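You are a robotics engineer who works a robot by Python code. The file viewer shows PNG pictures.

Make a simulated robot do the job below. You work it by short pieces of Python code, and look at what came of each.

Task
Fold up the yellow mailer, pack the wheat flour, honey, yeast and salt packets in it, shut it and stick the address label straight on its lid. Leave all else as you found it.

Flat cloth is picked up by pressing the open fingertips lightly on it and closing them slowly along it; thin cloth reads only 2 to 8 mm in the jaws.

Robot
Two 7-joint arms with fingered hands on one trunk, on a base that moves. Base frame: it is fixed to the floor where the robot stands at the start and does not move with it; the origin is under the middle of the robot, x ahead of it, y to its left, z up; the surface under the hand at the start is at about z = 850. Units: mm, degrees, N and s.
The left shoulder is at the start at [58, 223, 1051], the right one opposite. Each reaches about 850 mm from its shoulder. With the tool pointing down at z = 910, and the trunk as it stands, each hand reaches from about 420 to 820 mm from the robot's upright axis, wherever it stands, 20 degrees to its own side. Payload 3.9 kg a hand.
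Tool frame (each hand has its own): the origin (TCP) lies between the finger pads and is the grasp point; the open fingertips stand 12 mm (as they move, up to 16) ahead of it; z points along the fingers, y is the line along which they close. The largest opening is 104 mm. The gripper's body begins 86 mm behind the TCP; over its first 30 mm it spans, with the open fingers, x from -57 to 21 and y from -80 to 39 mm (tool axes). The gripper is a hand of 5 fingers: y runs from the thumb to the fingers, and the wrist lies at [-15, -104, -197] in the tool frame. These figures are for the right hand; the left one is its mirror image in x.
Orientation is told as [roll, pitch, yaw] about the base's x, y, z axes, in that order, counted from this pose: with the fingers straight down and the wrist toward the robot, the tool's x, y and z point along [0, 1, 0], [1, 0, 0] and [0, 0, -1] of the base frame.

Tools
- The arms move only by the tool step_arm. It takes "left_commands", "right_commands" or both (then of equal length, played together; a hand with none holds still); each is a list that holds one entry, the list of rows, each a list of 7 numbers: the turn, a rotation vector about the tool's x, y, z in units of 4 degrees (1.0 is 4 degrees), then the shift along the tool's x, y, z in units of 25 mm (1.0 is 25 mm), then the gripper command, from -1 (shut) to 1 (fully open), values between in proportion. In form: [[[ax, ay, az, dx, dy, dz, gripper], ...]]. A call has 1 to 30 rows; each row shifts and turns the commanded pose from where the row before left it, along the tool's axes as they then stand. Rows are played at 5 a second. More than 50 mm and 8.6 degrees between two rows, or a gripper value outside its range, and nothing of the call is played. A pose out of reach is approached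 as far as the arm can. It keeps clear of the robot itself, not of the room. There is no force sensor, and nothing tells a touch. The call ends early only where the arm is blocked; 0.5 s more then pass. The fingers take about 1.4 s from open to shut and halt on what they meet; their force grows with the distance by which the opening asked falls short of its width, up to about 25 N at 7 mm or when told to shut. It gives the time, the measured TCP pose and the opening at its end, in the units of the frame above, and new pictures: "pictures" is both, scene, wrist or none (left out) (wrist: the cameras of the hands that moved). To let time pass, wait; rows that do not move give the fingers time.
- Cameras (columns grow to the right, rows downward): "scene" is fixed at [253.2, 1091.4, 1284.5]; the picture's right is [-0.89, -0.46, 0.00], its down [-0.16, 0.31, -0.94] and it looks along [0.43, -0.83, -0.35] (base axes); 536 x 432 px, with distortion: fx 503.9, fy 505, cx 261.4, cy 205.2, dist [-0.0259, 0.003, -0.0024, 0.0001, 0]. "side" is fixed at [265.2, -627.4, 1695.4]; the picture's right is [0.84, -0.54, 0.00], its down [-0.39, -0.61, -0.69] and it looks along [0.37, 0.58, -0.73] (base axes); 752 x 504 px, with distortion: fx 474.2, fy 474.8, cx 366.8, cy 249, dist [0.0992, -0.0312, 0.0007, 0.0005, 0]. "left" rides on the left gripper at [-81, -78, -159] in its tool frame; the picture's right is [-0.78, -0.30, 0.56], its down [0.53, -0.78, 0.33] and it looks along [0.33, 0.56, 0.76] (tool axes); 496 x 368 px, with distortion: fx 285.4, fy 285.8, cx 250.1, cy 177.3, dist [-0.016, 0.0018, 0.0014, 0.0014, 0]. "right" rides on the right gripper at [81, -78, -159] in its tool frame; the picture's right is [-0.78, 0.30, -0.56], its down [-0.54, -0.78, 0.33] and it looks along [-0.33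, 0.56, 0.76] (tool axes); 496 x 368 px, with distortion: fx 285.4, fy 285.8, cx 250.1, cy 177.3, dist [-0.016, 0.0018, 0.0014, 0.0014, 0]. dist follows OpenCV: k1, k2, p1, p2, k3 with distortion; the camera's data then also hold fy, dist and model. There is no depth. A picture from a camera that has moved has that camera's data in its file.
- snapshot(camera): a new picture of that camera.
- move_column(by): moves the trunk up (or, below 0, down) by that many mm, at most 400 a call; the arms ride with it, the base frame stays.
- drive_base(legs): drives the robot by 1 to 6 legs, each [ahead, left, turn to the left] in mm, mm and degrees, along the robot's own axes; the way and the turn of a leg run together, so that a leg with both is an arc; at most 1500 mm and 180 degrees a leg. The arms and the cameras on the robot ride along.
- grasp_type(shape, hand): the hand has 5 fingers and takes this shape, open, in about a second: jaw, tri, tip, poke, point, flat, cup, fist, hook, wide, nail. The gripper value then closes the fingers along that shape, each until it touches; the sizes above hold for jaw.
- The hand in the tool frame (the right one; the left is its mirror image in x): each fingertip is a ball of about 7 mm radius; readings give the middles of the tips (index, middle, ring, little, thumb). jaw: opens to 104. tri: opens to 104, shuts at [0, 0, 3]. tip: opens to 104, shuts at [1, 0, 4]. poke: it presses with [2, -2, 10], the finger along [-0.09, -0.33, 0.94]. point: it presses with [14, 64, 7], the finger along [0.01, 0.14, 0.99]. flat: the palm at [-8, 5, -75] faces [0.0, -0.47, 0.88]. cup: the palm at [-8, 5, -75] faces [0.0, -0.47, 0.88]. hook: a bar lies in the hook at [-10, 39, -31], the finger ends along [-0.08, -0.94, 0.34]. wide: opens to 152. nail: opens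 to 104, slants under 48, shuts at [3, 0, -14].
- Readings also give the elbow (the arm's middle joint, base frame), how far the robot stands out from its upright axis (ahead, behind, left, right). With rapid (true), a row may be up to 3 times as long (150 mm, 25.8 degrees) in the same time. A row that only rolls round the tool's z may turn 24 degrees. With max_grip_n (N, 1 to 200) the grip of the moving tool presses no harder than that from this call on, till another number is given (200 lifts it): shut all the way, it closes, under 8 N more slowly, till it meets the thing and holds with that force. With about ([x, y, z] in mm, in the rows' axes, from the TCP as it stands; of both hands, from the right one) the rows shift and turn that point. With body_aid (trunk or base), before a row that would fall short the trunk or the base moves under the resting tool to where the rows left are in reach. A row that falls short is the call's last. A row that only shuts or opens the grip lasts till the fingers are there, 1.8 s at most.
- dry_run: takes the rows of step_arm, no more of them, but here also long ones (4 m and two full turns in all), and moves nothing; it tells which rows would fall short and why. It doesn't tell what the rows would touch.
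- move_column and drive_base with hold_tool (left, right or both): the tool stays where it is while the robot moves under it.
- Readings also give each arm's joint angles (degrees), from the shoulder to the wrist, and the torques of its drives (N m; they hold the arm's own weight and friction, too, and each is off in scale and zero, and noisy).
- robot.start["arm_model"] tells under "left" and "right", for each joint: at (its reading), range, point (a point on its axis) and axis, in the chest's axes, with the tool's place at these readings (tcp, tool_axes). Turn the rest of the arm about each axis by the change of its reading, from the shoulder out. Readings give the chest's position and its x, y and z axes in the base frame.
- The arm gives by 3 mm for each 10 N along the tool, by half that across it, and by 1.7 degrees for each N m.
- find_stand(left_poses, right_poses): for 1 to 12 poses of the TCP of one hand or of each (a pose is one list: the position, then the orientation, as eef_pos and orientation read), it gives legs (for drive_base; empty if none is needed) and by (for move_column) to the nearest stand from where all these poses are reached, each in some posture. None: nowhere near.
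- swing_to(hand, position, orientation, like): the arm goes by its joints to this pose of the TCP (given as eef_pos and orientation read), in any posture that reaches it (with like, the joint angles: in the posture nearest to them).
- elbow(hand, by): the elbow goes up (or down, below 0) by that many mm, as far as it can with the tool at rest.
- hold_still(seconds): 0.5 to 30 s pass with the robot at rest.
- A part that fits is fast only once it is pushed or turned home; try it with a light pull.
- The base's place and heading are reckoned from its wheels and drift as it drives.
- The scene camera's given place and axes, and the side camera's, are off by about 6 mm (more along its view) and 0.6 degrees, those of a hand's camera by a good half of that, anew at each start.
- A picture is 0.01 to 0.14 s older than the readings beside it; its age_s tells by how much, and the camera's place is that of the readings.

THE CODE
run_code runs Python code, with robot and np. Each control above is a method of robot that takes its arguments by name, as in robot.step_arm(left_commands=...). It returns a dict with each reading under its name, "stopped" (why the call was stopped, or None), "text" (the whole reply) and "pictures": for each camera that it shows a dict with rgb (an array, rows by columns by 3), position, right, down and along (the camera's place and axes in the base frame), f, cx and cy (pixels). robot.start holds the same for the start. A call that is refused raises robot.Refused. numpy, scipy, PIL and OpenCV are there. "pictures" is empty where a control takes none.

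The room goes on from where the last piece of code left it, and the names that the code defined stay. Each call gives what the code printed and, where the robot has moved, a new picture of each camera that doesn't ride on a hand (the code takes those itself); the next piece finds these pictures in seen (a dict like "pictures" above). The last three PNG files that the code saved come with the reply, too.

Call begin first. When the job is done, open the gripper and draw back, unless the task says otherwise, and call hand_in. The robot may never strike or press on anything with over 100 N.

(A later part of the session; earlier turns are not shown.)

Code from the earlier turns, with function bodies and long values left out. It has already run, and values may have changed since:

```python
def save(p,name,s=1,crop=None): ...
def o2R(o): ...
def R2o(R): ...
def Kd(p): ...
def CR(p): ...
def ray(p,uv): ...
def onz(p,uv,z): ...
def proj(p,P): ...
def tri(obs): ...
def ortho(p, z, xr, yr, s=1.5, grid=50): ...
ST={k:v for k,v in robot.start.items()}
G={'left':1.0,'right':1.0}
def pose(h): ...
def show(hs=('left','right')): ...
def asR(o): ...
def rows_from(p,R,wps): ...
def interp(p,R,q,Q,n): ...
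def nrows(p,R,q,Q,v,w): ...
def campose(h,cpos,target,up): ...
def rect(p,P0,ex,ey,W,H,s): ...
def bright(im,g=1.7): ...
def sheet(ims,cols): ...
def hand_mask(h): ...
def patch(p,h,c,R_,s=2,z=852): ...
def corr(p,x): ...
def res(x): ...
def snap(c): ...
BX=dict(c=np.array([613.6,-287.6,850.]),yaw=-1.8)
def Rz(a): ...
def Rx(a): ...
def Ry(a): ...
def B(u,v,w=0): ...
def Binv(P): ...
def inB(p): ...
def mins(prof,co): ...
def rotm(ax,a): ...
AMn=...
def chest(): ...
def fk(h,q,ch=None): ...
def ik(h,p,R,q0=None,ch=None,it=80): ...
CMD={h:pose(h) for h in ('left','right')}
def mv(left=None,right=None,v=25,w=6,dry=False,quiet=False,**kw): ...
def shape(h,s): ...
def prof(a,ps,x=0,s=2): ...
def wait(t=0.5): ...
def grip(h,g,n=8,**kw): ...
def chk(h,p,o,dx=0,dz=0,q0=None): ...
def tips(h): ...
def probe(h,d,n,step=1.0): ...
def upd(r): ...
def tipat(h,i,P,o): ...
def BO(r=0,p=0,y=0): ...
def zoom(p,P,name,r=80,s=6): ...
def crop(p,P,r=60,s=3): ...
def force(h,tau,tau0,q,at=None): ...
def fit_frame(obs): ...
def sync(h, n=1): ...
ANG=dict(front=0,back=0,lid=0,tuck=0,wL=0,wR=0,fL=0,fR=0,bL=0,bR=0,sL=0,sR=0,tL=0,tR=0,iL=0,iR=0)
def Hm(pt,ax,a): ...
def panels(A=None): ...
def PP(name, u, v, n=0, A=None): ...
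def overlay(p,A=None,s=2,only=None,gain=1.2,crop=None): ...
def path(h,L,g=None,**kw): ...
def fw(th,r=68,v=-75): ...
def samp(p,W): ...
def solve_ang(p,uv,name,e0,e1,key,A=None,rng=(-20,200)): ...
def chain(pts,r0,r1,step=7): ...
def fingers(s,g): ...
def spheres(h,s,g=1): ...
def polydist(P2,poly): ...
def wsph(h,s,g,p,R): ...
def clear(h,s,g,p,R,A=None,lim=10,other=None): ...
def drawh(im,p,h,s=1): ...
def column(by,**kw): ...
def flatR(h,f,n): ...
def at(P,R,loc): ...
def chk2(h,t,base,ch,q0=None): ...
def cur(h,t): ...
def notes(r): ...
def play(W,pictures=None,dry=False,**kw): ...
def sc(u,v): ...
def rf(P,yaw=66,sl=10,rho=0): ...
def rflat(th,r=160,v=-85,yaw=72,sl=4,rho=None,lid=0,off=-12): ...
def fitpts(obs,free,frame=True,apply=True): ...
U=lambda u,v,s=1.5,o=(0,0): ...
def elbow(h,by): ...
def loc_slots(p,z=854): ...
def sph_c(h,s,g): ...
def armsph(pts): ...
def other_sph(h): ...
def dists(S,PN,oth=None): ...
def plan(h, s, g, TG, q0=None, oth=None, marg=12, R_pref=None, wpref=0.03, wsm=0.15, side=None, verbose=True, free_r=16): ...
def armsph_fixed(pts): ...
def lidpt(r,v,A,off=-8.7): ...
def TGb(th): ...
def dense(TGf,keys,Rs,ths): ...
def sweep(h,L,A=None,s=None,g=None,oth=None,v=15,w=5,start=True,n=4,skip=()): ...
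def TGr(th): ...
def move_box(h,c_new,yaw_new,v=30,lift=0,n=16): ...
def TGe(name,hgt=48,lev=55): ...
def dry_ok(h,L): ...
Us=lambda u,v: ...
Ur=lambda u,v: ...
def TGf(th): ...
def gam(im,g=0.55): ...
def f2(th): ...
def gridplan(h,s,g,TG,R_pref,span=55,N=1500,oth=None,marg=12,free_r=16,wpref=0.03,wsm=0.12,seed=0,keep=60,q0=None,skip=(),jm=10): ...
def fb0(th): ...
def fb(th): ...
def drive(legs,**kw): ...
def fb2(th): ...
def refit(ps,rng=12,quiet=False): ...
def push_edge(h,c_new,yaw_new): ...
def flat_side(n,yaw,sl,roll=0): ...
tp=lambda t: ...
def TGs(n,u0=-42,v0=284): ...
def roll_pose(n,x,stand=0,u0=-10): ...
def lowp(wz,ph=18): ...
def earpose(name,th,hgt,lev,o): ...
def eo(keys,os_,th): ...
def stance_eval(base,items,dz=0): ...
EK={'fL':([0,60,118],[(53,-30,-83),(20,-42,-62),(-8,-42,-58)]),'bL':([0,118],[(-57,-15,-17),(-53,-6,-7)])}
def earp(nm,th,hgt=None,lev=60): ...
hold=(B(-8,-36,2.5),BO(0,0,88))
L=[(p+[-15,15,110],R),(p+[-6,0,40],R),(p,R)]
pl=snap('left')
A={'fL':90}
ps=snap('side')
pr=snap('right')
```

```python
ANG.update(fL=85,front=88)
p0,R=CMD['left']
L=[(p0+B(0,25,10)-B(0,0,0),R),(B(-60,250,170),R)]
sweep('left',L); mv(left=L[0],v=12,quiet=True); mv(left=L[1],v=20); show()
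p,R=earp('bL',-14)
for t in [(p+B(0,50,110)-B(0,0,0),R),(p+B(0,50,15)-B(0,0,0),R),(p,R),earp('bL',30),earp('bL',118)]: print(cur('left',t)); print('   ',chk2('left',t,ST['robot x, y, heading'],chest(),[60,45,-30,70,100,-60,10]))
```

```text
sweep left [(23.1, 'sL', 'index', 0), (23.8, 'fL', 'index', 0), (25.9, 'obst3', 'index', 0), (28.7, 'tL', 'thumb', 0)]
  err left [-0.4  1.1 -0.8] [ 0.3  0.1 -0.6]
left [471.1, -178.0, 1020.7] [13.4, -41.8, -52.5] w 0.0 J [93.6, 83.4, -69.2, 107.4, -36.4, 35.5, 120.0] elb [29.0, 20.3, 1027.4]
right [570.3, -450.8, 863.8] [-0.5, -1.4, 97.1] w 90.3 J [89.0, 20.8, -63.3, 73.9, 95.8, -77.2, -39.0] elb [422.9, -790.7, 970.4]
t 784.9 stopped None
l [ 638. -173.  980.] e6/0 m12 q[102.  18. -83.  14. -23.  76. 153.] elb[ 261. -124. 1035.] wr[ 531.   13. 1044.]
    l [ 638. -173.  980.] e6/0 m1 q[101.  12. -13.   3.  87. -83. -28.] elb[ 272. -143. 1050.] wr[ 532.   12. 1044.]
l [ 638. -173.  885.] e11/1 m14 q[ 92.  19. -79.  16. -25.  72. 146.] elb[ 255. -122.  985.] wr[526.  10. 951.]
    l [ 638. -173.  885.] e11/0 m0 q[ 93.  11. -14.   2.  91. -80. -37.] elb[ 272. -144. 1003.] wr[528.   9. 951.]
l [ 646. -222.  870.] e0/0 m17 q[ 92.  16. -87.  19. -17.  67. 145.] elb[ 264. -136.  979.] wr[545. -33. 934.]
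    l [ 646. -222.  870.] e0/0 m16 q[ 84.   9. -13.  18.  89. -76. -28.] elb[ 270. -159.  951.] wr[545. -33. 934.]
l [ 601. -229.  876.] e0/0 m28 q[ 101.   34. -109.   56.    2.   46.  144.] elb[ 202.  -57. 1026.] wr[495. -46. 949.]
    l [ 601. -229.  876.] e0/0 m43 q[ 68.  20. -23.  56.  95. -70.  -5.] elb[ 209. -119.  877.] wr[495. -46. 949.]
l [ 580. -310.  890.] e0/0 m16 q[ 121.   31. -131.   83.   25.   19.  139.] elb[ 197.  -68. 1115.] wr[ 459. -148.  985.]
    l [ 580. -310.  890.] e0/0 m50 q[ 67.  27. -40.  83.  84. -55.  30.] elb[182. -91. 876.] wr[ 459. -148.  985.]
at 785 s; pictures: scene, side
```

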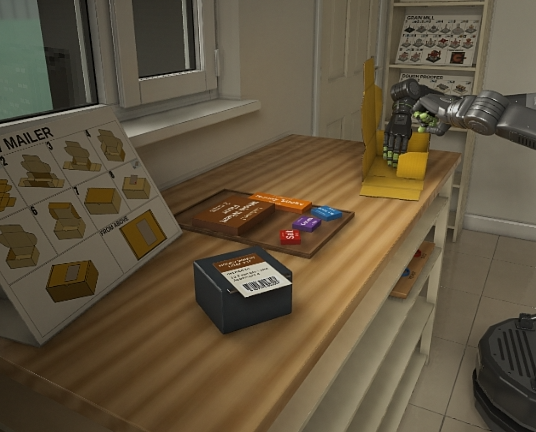

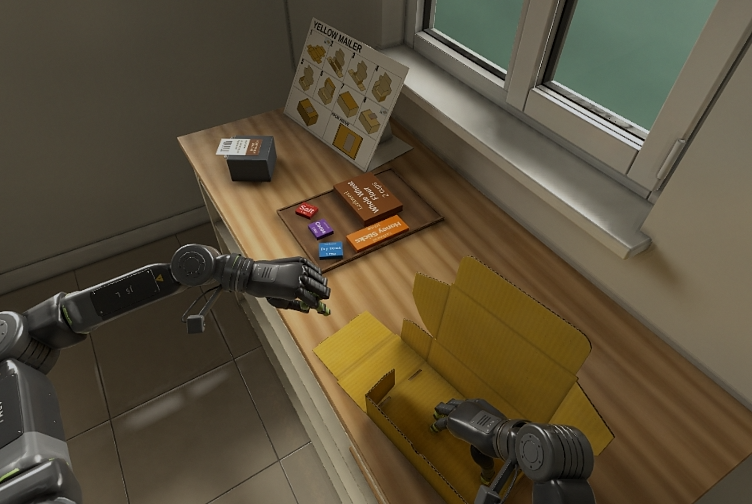

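```python
mv(right=(B(-8,-36,22),),v=5,quiet=True)
drive([[60,25,0]],hold_tool='right')
for h in CMD: CMD[h]=pose(h)
mv(right=hold,v=4)
p,R=earp('bL',-14)
mid=(B(0,290,200),eo(*EK['bL'],0))
print(chk2('left',mid,ST['robot x, y, heading'],chest(),[60,45,-30,70,100,-60,10]))
for t in [(p+B(0,50,110)-B(0,0,0),R),(p+B(0,50,15)-B(0,0,0),R),(p,R),earp('bL',30),earp('bL',118)]: print('   ',chk2('left',t,ST['robot x, y, heading'],chest(),[90,45,-60,70,100,-60,10]))
print(cur('left',mid)); show()
```

```text
left cmd err [ 3.8  0.3 -0.2]
right cmd err [ 0.7 -2.  -0.7]
base [54.7, -506.7, 9.4]
  err right [1.2 0.  9.4] [ 1.4 -0.2 -0.1]
l [ 524. -130. 1052.] e0/0 m35 q[ 73.  41. -19.  79. 110. -80.  14.] elb[193.   1. 928.] wr[ 424.   59. 1116.]
    l [ 638. -173.  980.] e0/0 m39 q[ 77.  24. -24.  58. 100. -76.   0.] elb[270. -60. 923.] wr[ 537.   16. 1044.]
    l [ 638. -173.  885.] e0/0 m41 q[ 68.  22. -20.  55.  99. -74. -10.] elb[257. -75. 878.] wr[537.  16. 949.]
    l [ 646. -222.  870.] e0/0 m43 q[ 64.  20. -23.  61.  97. -69.  -7.] elb[257. -91. 859.] wr[545. -33. 934.]
    l [ 601. -229.  876.] e0/0 m51 q[ 58.  28. -26.  79.  96. -63.   7.] elb[211. -61. 843.] wr[495. -46. 949.]
    l [ 580. -310.  890.] e0/0 m44 q[ 69.  39. -54. 100.  83. -44.  45.] elb[200. -15. 901.] wr[ 459. -148.  985.]
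l [ 524. -130. 1052.] e0/0 m12 q[ 127.   58. -113.   79.   -7.   54.  160.] elb[ 122.   38. 1105.] wr[ 424.   59. 1116.]
left [527.4, -144.4, 1020.7] [13.4, -41.8, -52.5] w 0.0 J [93.4, 83.5, -69.3, 107.2, -36.1, 35.6, 119.6] elb [87.1, 55.6, 1031.4]
right [569.8, -453.1, 863.4] [-0.4, -1.4, 97.1] w 90.8 J [84.8, 30.2, -61.3, 92.8, 94.9, -76.7, -29.9] elb [462.4, -814.6, 958.1]
t 790.4 stopped None
at 790 s; pictures: scene, side
```

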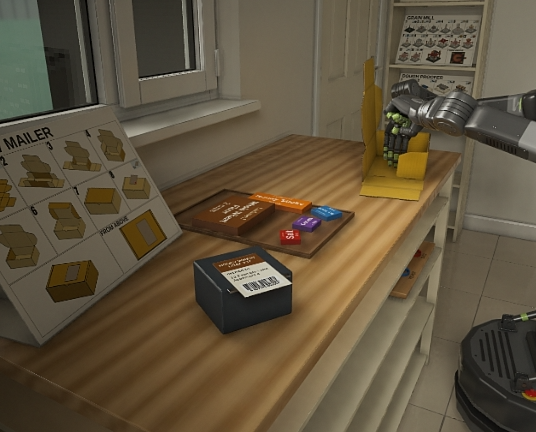

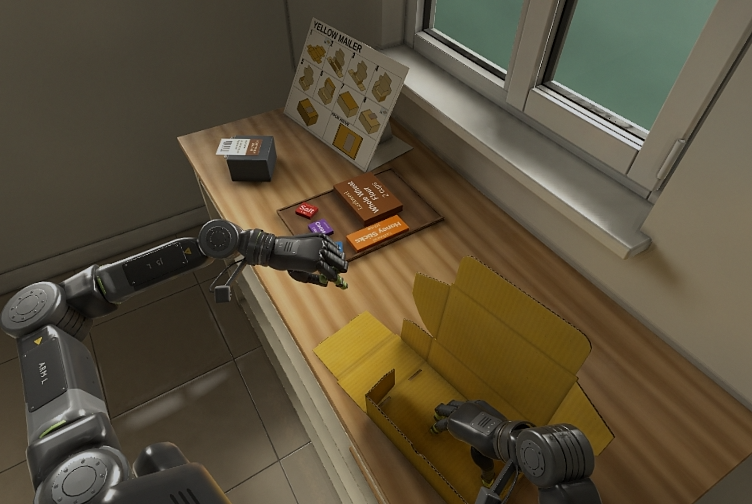

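```python
def swing(h,p,R,like,check=True):
    q0=np.array(ST[h+'_joint angles'],float); q1=ik(h,p,R,q0=like)[0]
    if check:
        S0_,N=sph_c(h,ST[h+'_shape'],G[h]); PN=panels(); best={}; oth=other_sph('left' if h=='right' else 'right'); lo=np.full(3,1e9); hi=-lo
        for s in np.linspace(0,1,25):
            pp,RR,pts,_=fk(h,q0+(q1-q0)*s,chest()); S=np.c_[pp+S0_[:,:3]@RR.T,S0_[:,3]]; lo=np.minimum(lo,S[:,:3].min(0)); hi=np.maximum(hi,S[:,:3].max(0))
            for k,d in dists(S,PN,oth).items(): best[k]=min(best.get(k,999),d.min())
        w=sorted((round(v),k) for k,v in best.items())[:3]; print('swing',q1.round(),w,lo.round(),hi.round())
        if w[0][0]<40: raise RuntimeError('swing too close')
    r=upd(robot.swing_to(hand=h,position=[float(x) for x in p],orientation=[float(x) for x in R2o(R)],like=[float(x) for x in q1])); wait(); CMD[h]=pose(h); print(r['stopped'],notes(r)); return r
mv(left=([490,-70,1090],),v=20,quiet=True)
swing('left',np.array([540,-100,1090.]),mid[1],[90,45,-50,70,100,-70,14]); show()
```

```text
swing [ 74.  53. -13.  75. 114. -85.  15.] [(147, 'wL'), (178, 'obst0'), (211, 'lid')] [ 298. -104. 1083.] [ 638.  142. 1330.]
None 
left [540.5, -98.9, 1089.4] [-57.0, -15.0, -7.8] w 0.0 J [84.4, 64.8, -39.7, 75.9, 131.6, -73.1, 7.7] elb [183.2, 38.7, 1004.6]
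right [569.2, -451.2, 863.8] [-0.5, -1.4, 97.0] w 92.8 J [84.6, 30.1, -61.3, 92.9, 94.8, -76.4, -29.8] elb [462.8, -812.6, 958.9]
t 797.8 stopped None
at 798 s; pictures: scene, side
```

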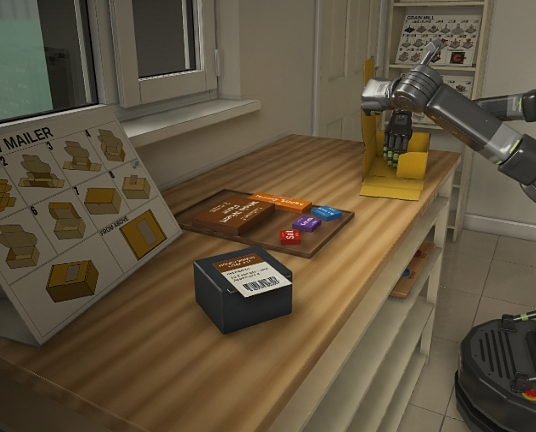

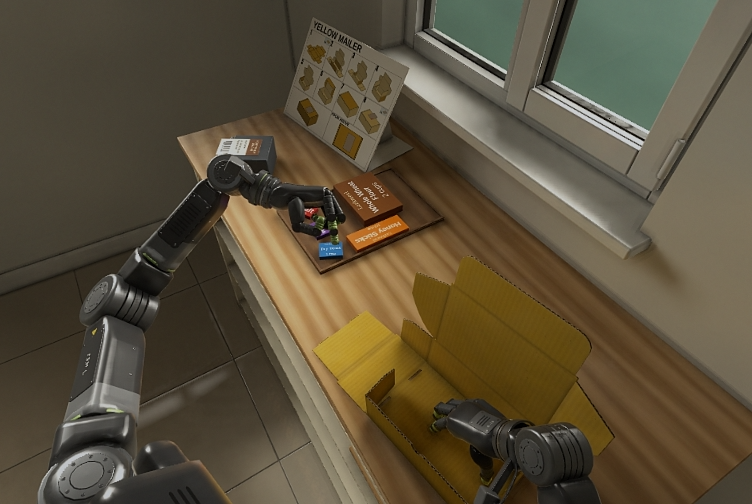

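```python
pl=snap('left'); pr=snap('right'); refit([pl,pr])
dB=lambda u,v,w: B(u,v,w)-B(0,0,0)
p,R=earp('bL',-7,hgt=23)
L=[(p+dB(0,55,110),R),(p+dB(3,50,15),R),(p+dB(3,25,3),R),(p,R)]
sweep('left',L,n=6)
mv(left=L[0],v=20,quiet=True); mv(left=L[1],v=12); show()
def armclear(h):
    p,R,pts,_=fk(h,np.array(ST[h+'_joint angles'],float),chest()); S=armsph_fixed(pts); D=dists(S,panels()); print('arm',sorted((round(float(d.min())),k) for k,d in D.items())[:3])
armclear('left')
pl=snap('left'); save(overlay(pl,s=2),'c.png')
```

```text
no fit
sweep left [(1.2, 'bL', 'thumb', 3), (1.8, 'obst0', 'wrist', 2), (7.7, 'obst3', 'little', 3), (18.3, 'sL', 'index', 3), (24.8, 'iL', 'palm', 3), (24.9, 'tL', 'index', 2)]
  err left [-1.7 -0.6 -1.4] [ 0. -0. -0.]
left [632.3, -171.7, 887.2] [-57.0, -15.0, -7.8] w 0.0 J [66.7, 50.1, -43.7, 70.5, 128.4, -56.9, -11.1] elb [228.0, -4.8, 919.1]
right [569.1, -451.3, 863.9] [-0.5, -1.3, 97.3] w 91.2 J [85.0, 30.1, -61.3, 93.0, 94.9, -76.8, -29.7] elb [464.6, -812.0, 955.7]
t 802.0 stopped None
arm [(37, 'obst0'), (45, 'obst3'), (129, 'iL')]
at 802 s; pictures: scene, side, c.png
```

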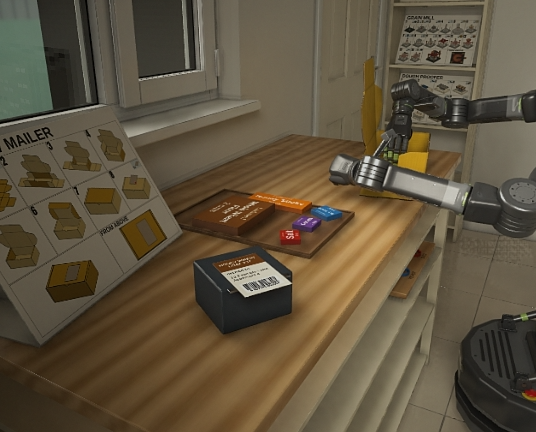

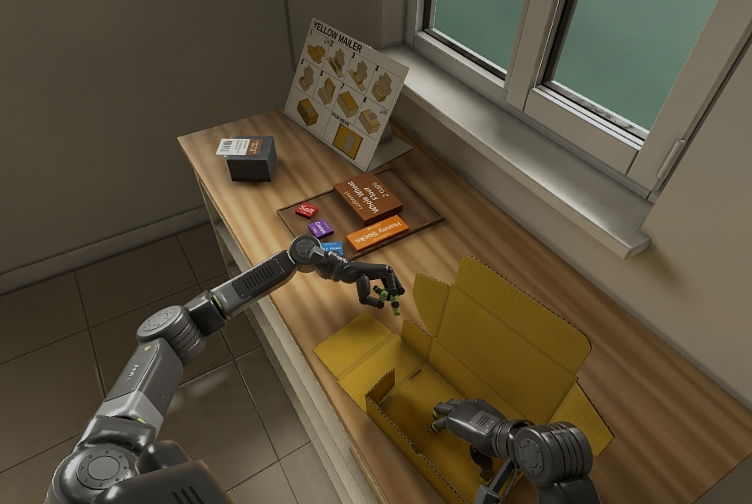

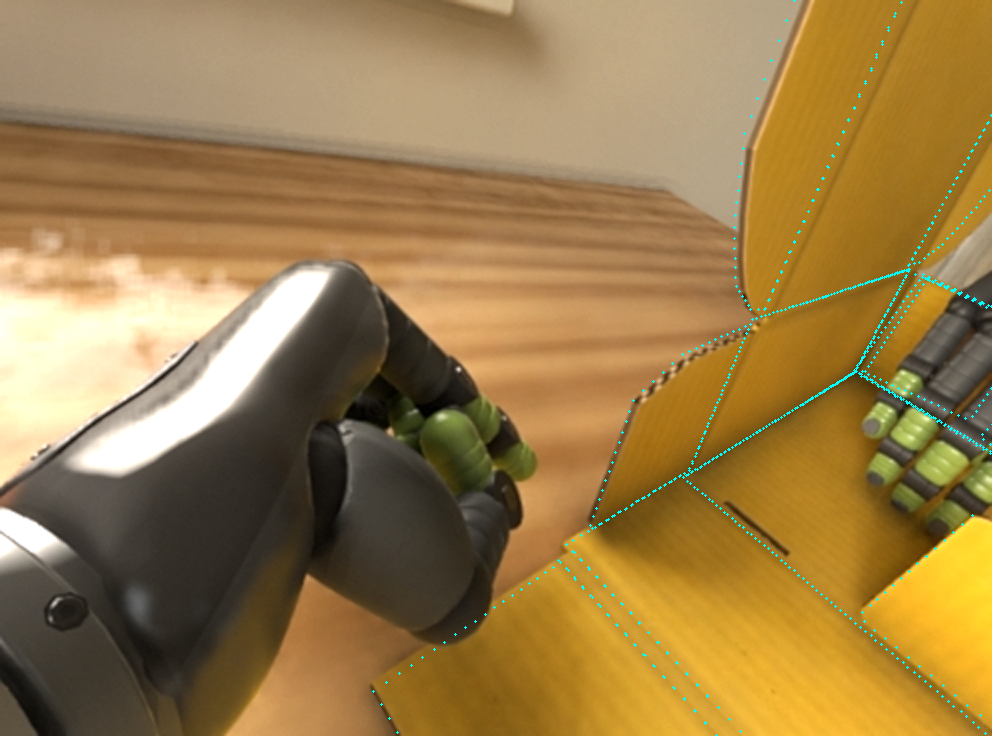

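```python
mv(left=L[2],v=8,quiet=True); mv(left=L[3],v=6)
hg=lambda t: np.interp(t,[0,60,118],[23,23,30])
path('left',[earp('bL',t,hg(t)) for t in range(-4,53,4)]); wait(); armclear('left')
print((pose('left')[0]-CMD['left'][0]).round(1))
A={'bL':52}
pr=snap('right'); pl=snap('left')
save(overlay(pl,A,s=2),'c.png'); save(overlay(pr,A,s=3,crop=(180,0,496,250)),'b.png')
```

```text
err left [-0.5 -1.3  0.7] [ 0. -0. -0.]
arm [(60, 'obst3'), (88, 'iL'), (114, 'obst0')]
[-0.6 -0.4  0.5]
at 809 s; pictures: scene, side, c.png, b.png
```

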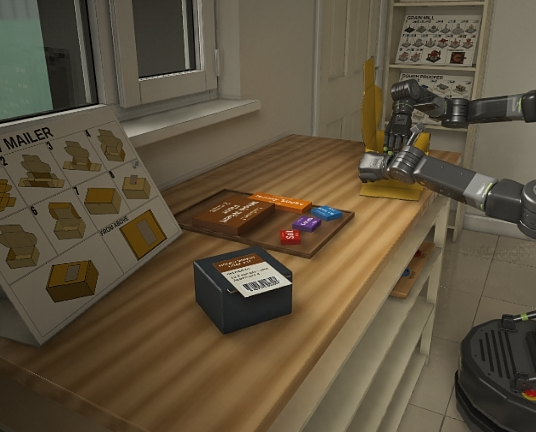

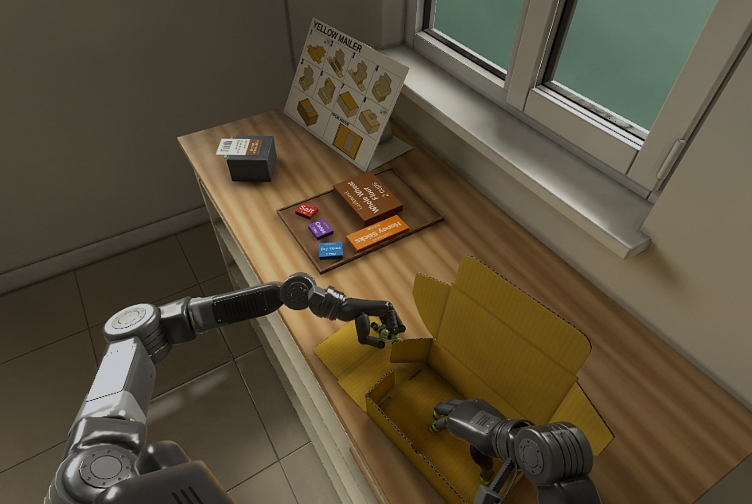

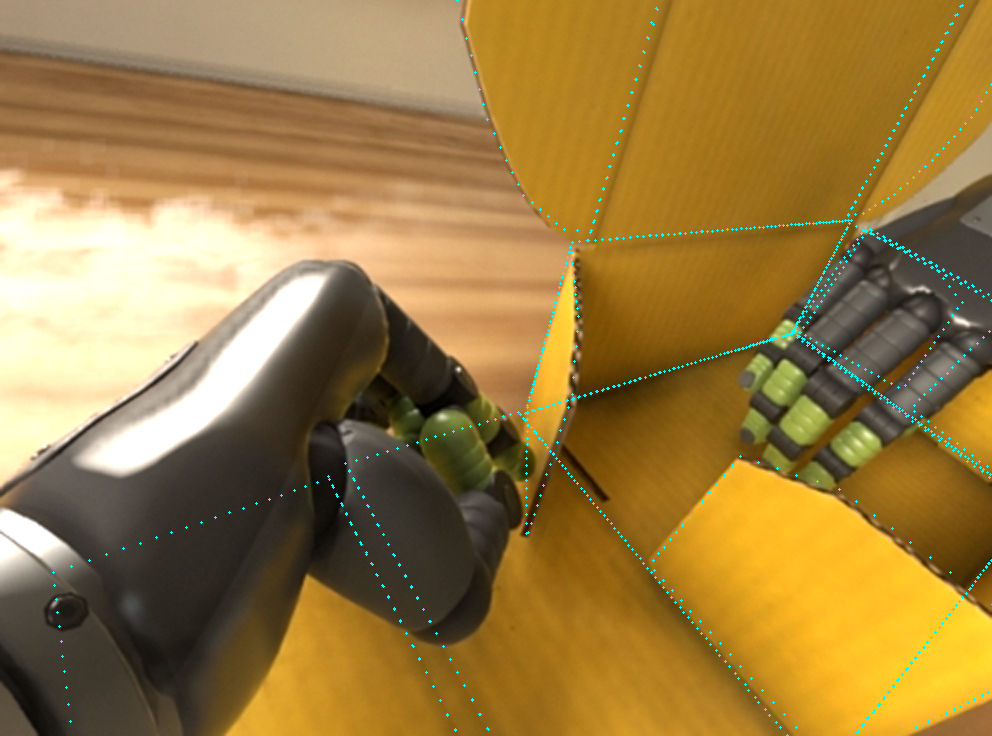

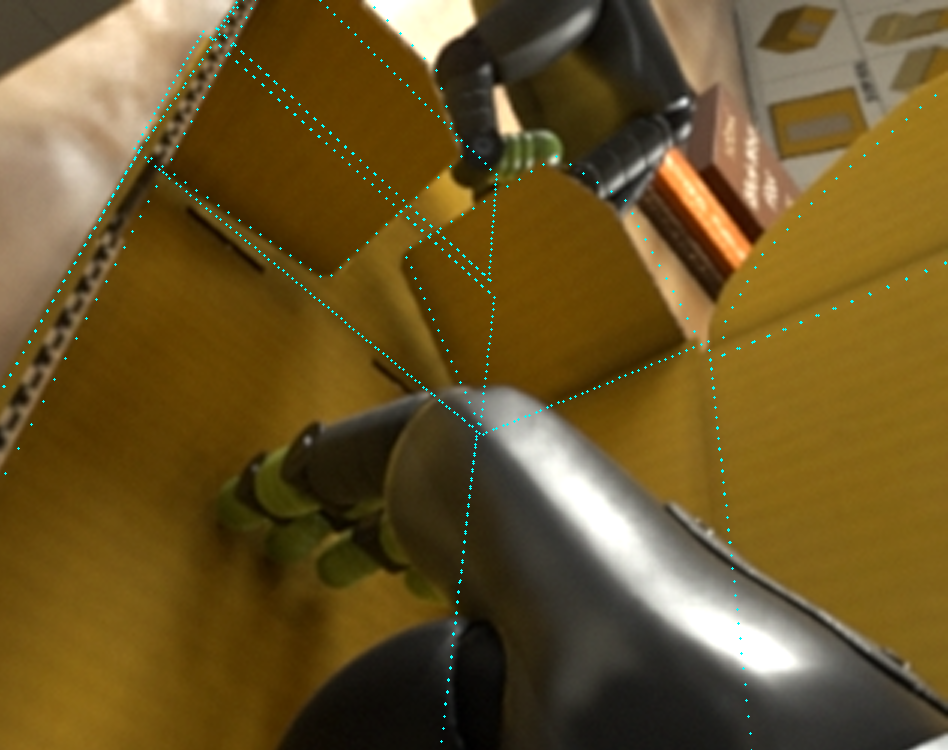

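```python
for t in (90,110,122): print(t,clear('left','poke',1,*earp('bL',t,hg(t)),{'bL':t},12))
path('left',[earp('bL',t,hg(t)) for t in range(56,125,4)]); wait(1); armclear('left')
print((pose('left')[0]-CMD['left'][0]).round(1))
pl=snap('left'); save(overlay(pl,{'bL':124},s=2),'a.png')
path('left',[earp('bL',t,hg(t)) for t in range(118,65,-6)]); wait()
A={'bL':88}
pr=snap('right'); pl=snap('left')
save(overlay(pl,A,s=2),'c.png'); save(overlay(pr,A,s=3,crop=(180,0,496,250)),'b.png')
```

```text
90 [(0.0, 'bL', 'index')]
110 [(-1.1, 'fL', 'thumb'), (-0.0, 'bL', 'index')]
122 [(-7.1, 'fL', 'thumb'), (-0.0, 'bL', 'index'), (10.7, 'bL', 'middle')]
arm [(85, 'obst3'), (88, 'iL'), (112, 'tL')]
[-0.8 -0.3  0.6]
at 817 s; pictures: scene, side, a.png, c.png, b.png
```

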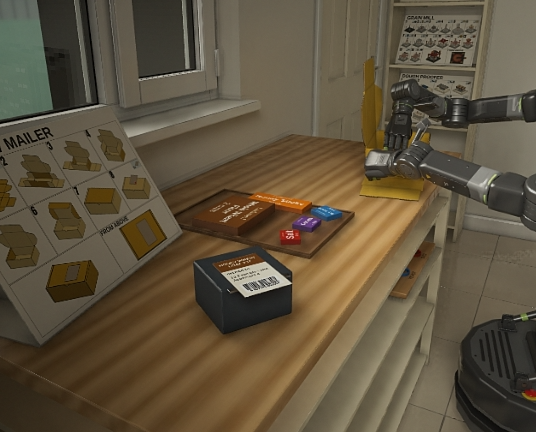

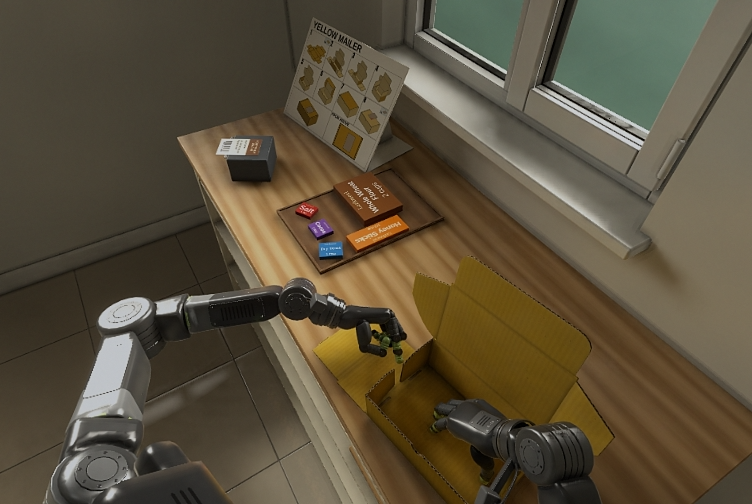

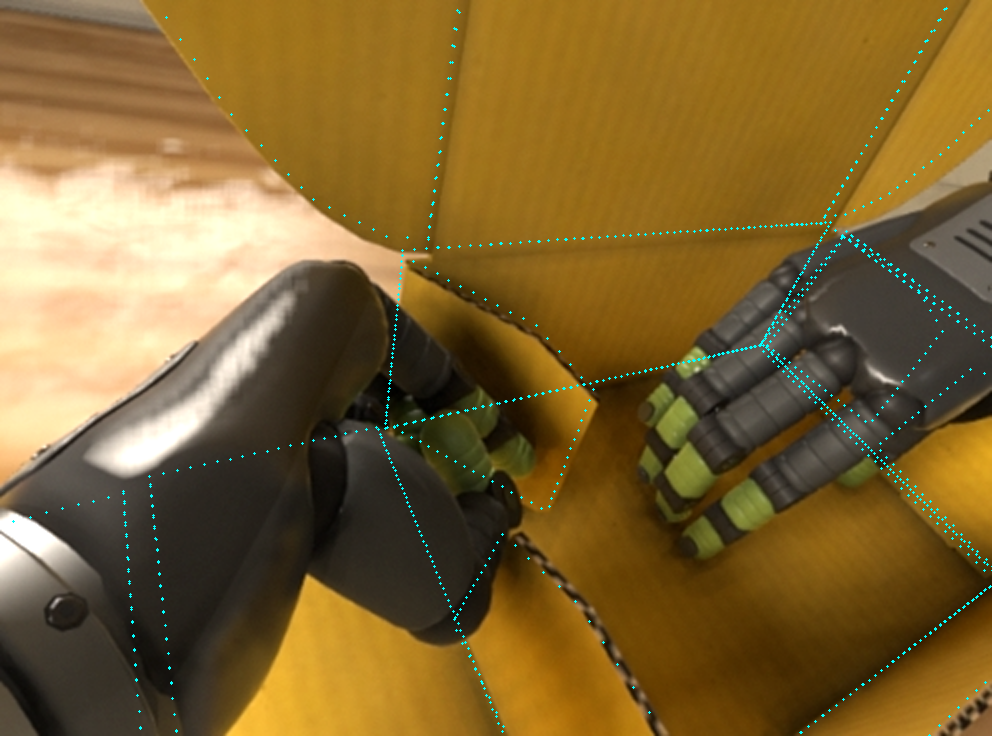

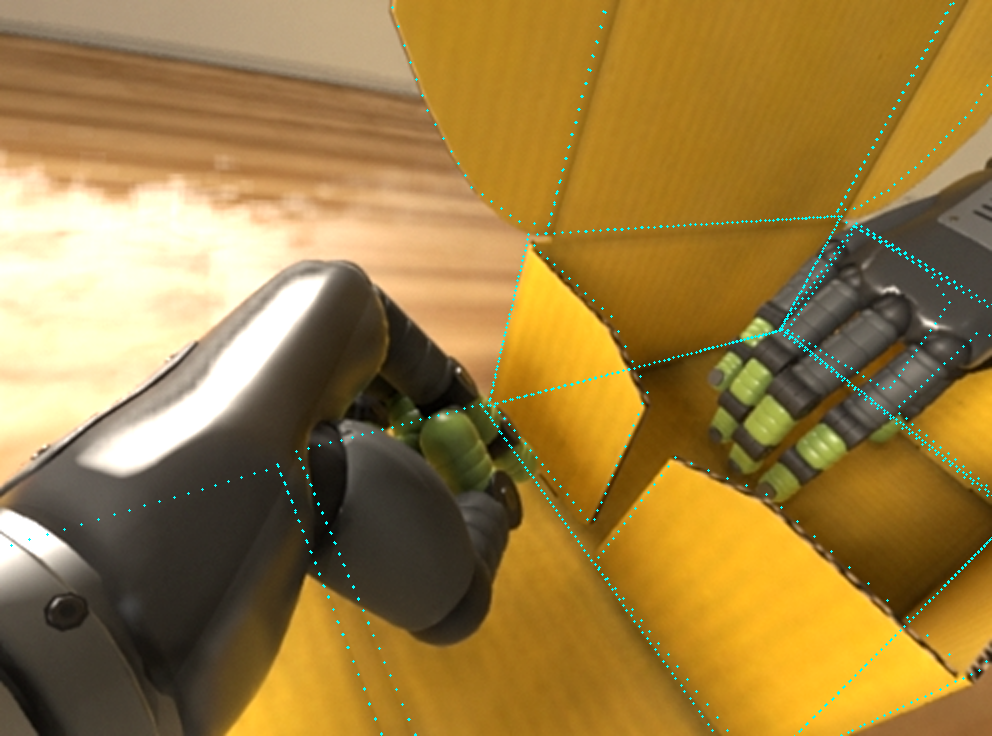

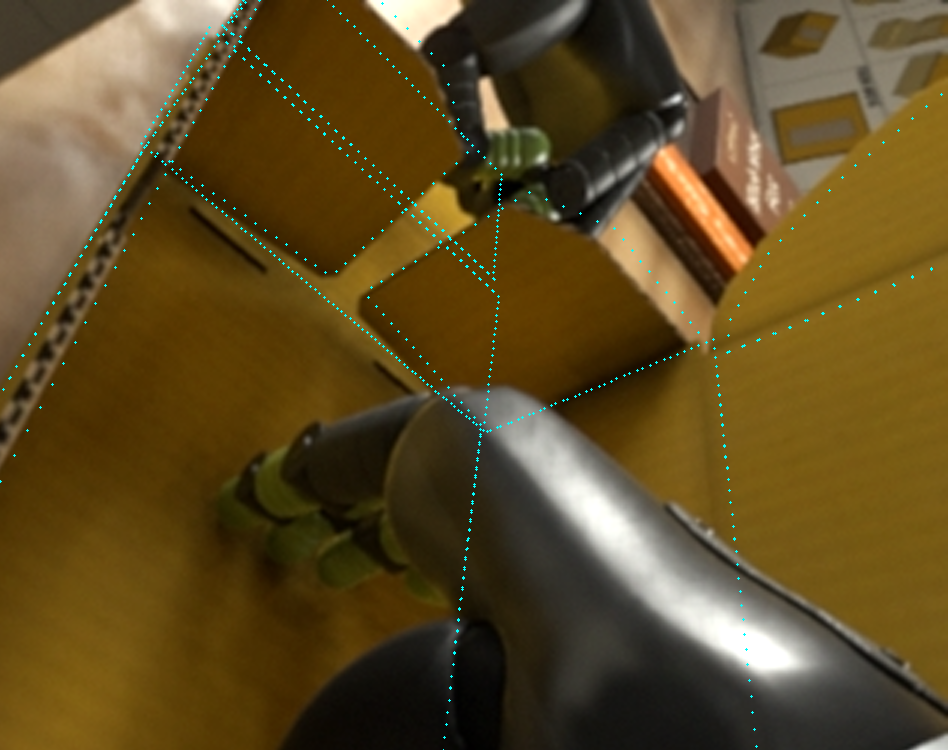

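```python
ANG.update(fL=84,bL=89,back=85,lid=-0.5)
p0,R=CMD['left']
L=[(p0+dB(0,35,15),R),(p0+dB(-20,70,130),R)]
sweep('left',L); mv(left=L[0],v=12,quiet=True); mv(left=L[1],v=20,quiet=True)
c0=BX['c'].copy(); y0=BX['yaw']; piv=B(0,-120,0)
def setbox(piv,yaw,loc=(0,-120)):
    BX['yaw']=yaw; BX['c'][:2]=piv[:2]-(Rz(yaw)@np.array([loc[0],loc[1],0.]))[:2]
setbox(piv,y0+17)
print(BX, B(-42,284,0), B(-79,123,0),B(-73,293,0),B(73,293,0))
print(cur('right',(B(0,-119.5,40),BO(0,0,90))))
fl=TGs('L')
for x in (-3,0,5,10,20): 
    t=fl(x); print(x,tp(t)[0].round(), sorted((round(float(d.min())),k) for k,d in dists(wsph('left','flat',1,*tp(t))[0],panels(t['A'])).items())[:3])
items=[('hold','right',(B(-8,-36,2.5),BO(0,0,88)))]+[('s%d'%x,'left',tp(fl(x))) for x in (-3,20,90,150,200)]+[('r%d'%x,'left',roll_pose('L',x)[:2]) for x in (0,120)]
for b in [(55,-507,9.4),(0,-507,9.4),(0,-560,9.4),(20,-560,18),(40,-620,26),(-30,-540,15)]:
    o=stance_eval(b,items); print(b,[(a,m) for a,m,e in o])
BX['c'][:]=c0; BX['yaw']=y0
```

```text
sweep left [(21.3, 'iL', 'little', 0), (23.2, 'tL', 'little', 0), (24.1, 'obst3', 'little', 0), (26.7, 'sL', 'little', 0)]
{'c': array([ 536.97039866, -427.08547966,  851.5       ]), 'yaw': np.float64(26.205468969709123)} [ 373.87533257 -190.82291509  851.5       ] [ 411.77456309 -351.61361235  851.5       ] [ 342.0873062  -196.43730544  851.5       ] [ 473.08087478 -131.9649471   851.5       ]
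r [ 590. -534.  892.] e0/0 m29 q[ 92.  51. -66.  91. 116. -86. -56.] elb[ 474. -854. 1005.] wr[ 649. -621. 1089.]
-3 [ 310. -143.  763.] [(-3, 'iL'), (33, 'obst3'), (63, 'tL')]
0 [ 310. -142.  772.] [(-3, 'iL'), (33, 'obst3'), (63, 'tL')]
5 [ 312. -143.  791.] [(-1, 'iL'), (33, 'obst3'), (60, 'tL')]
10 [ 315. -148.  809.] [(0, 'iL'), (37, 'obst3'), (56, 'tL')]
20 [ 330. -155.  843.] [(0, 'iL'), (54, 'tL'), (57, 'obst3')]
(55, -507, 9.4) [('hold', 36), ('s-3', 11), ('s20', 16), ('s90', 19), ('s150', 27), ('s200', 19), ('r0', 24), ('r120', 29)]
(0, -507, 9.4) [('hold', 32), ('s-3', 8), ('s20', 14), ('s90', 29), ('s150', 34), ('s200', 18), ('r0', 35), ('r120', 40)]
(0, -560, 9.4) [('hold', 33), ('s-3', 8), ('s20', 11), ('s90', 35), ('s150', 32), ('s200', 17), ('r0', 41), ('r120', 38)]
(20, -560, 18) [('hold', 36), ('s-3', -60), ('s20', 4), ('s90', 38), ('s150', 33), ('s200', 18), ('r0', 44), ('r120', 38)]
(40, -620, 26) [('hold', 39), ('s-3', 36), ('s20', 33), ('s90', 35), ('s150', 30), ('s200', 18), ('r0', 36), ('r120', 35)]
(-30, -540, 15) [('hold', 31), ('s-3', 37), ('s20', 35), ('s90', 40), ('s150', 32), ('s200', 17), ('r0', 46), ('r120', 38)]
at 823 s; pictures: scene, side
```

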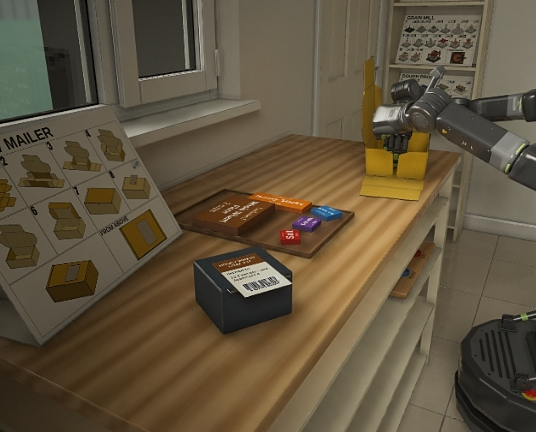

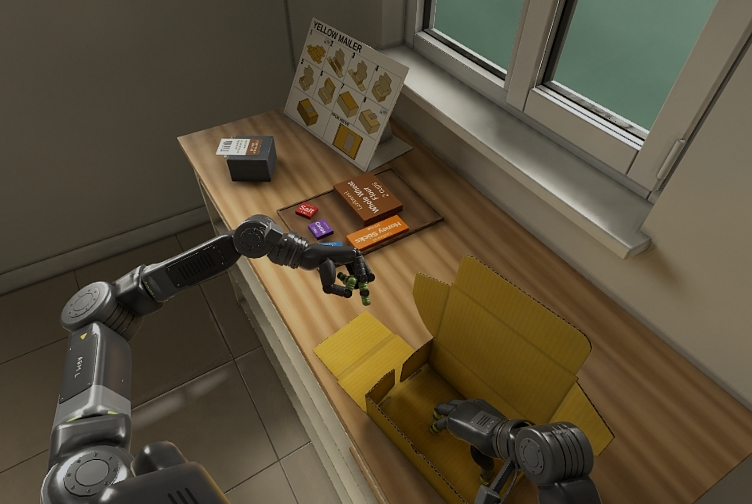

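```python
mv(left=(B(-40,300,230),BO(0,-20,-50)),v=20,w=6,quiet=True)
mv(right=(B(-8,-36,25),),v=6,quiet=True)
R=BO(0,0,90)
L=[(B(-8,-36,112),R),(B(-5,-119.5,112),R),(B(-5,-119.5,35),R)]
sweep('right',L[:2],g=0.85); mv(right=L[0],v=15,quiet=True); mv(right=(*L[1],-0.2),v=15,quiet=True); wait()
sweep('right',L[2:],g=-0.2); mv(right=L[2],v=10); grip('right',-1,8,max_grip_n=18); print(ST['right_width'])
piv=B(-5,-119.5,0); setbox(piv,BX['yaw']+16,(-5,-119.5))
mv(right=(B(-5,-119.5,35),BO(0,0,90)),v=5,w=1.0); wait()
pr=snap('right'); pl=snap('left'); save(overlay(pl,s=2),'c.png'); save(overlay(pr,s=2),'b.png')
```

```text
sweep right [(14.4, 'iR', 'thumb', 0), (14.5, 'tR', 'thumb', 0), (18.3, 'sR', 'thumb', 1), (19.2, 'fR', 'thumb', 0)]
sweep right [(12.9, 'iR', 'little', 0), (12.9, 'tR', 'little', 0), (15.6, 'sR', 'thumb', 0), (17.7, 'bR', 'little', 0)]
  err right [-1.1 -0.3  0.6] [ 0.1  0.3 -0.1]
3.0
  err right [-0.2 -0.5 -0.4] [ 0.   0.1 -0.1]
at 841 s; pictures: scene, side, c.png, b.png
```

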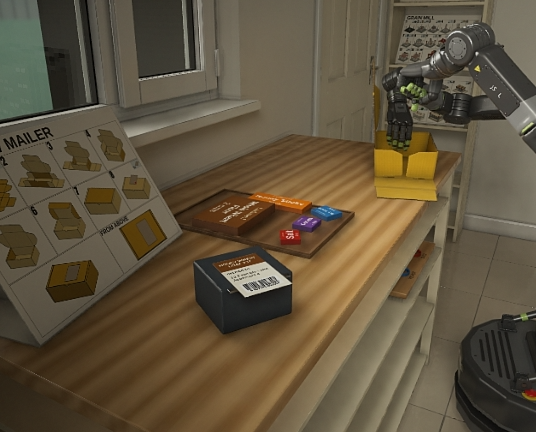

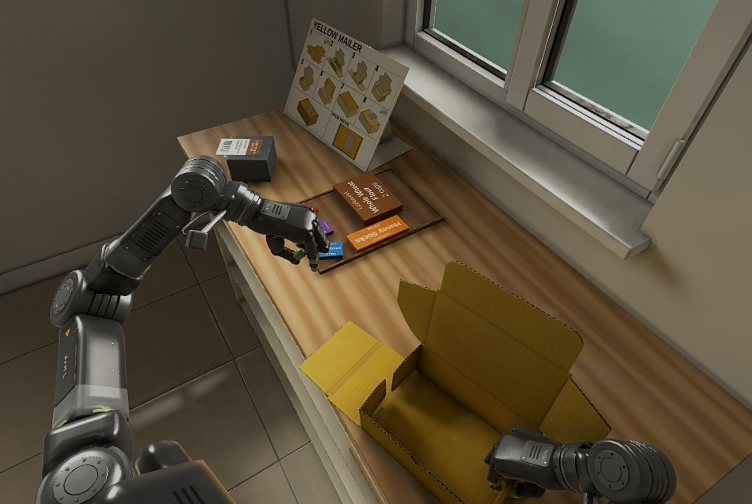

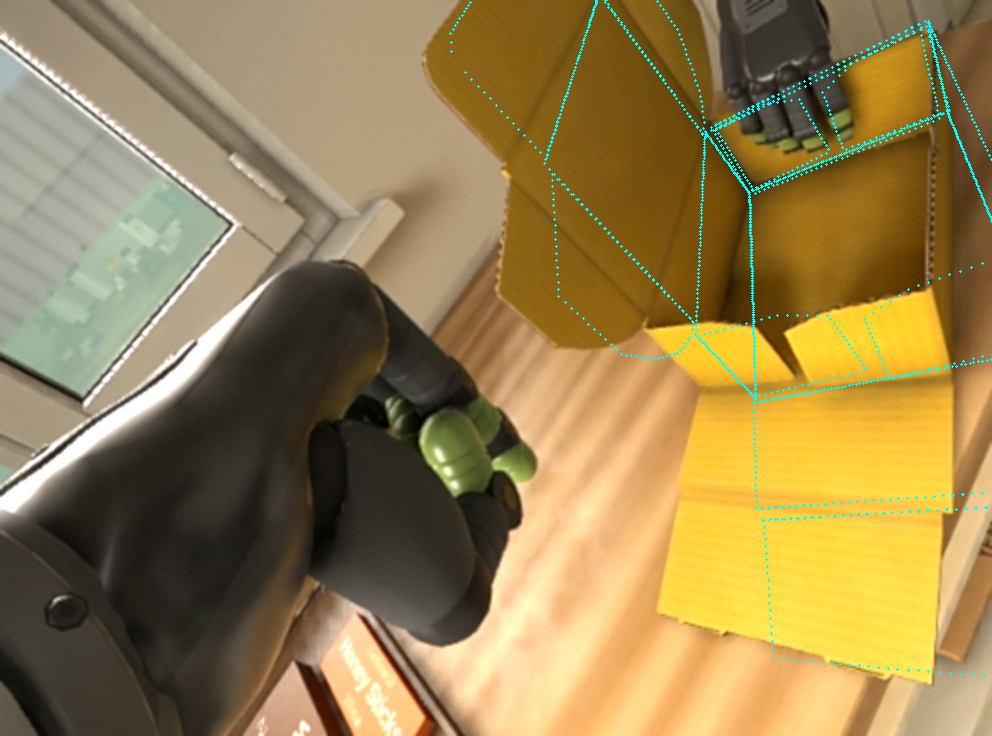

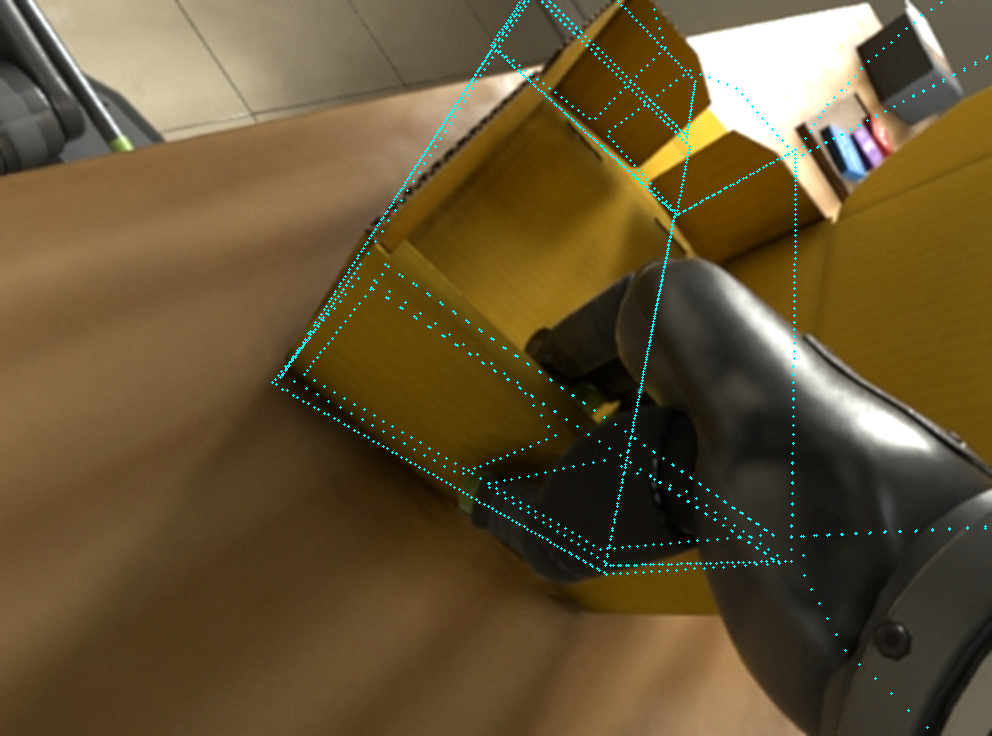

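```python
p0,R=CMD['right']
mv(right=(p0+[-15,0,0],Rz(7)@R),v=3,w=1.0); wait()
grip('right',-0.3,6)
mv(right=(CMD['right'][0],Rz(-8)@CMD['right'][1]),w=3,quiet=True)
mv(right=(CMD['right'][0]+[0,0,100],),v=15,quiet=True)
pr=snap('right'); pl=snap('left'); ps=snap('side')
setbox(piv+[-15,0,0],22,(-5,-119.5))
refit([pl,pr,ps]); save(overlay(pl,s=2),'c.png'); save(overlay(pr,s=2),'b.png');  save(overlay(ps,s=3,crop=(240,230,620,504)),'a.png')
```

```text
err right [ 0.6  0.6 -0.2] [ 0.1 -0.1 -0.2]
no fit
at 849 s; pictures: scene, side, c.png, b.png, a.png
```

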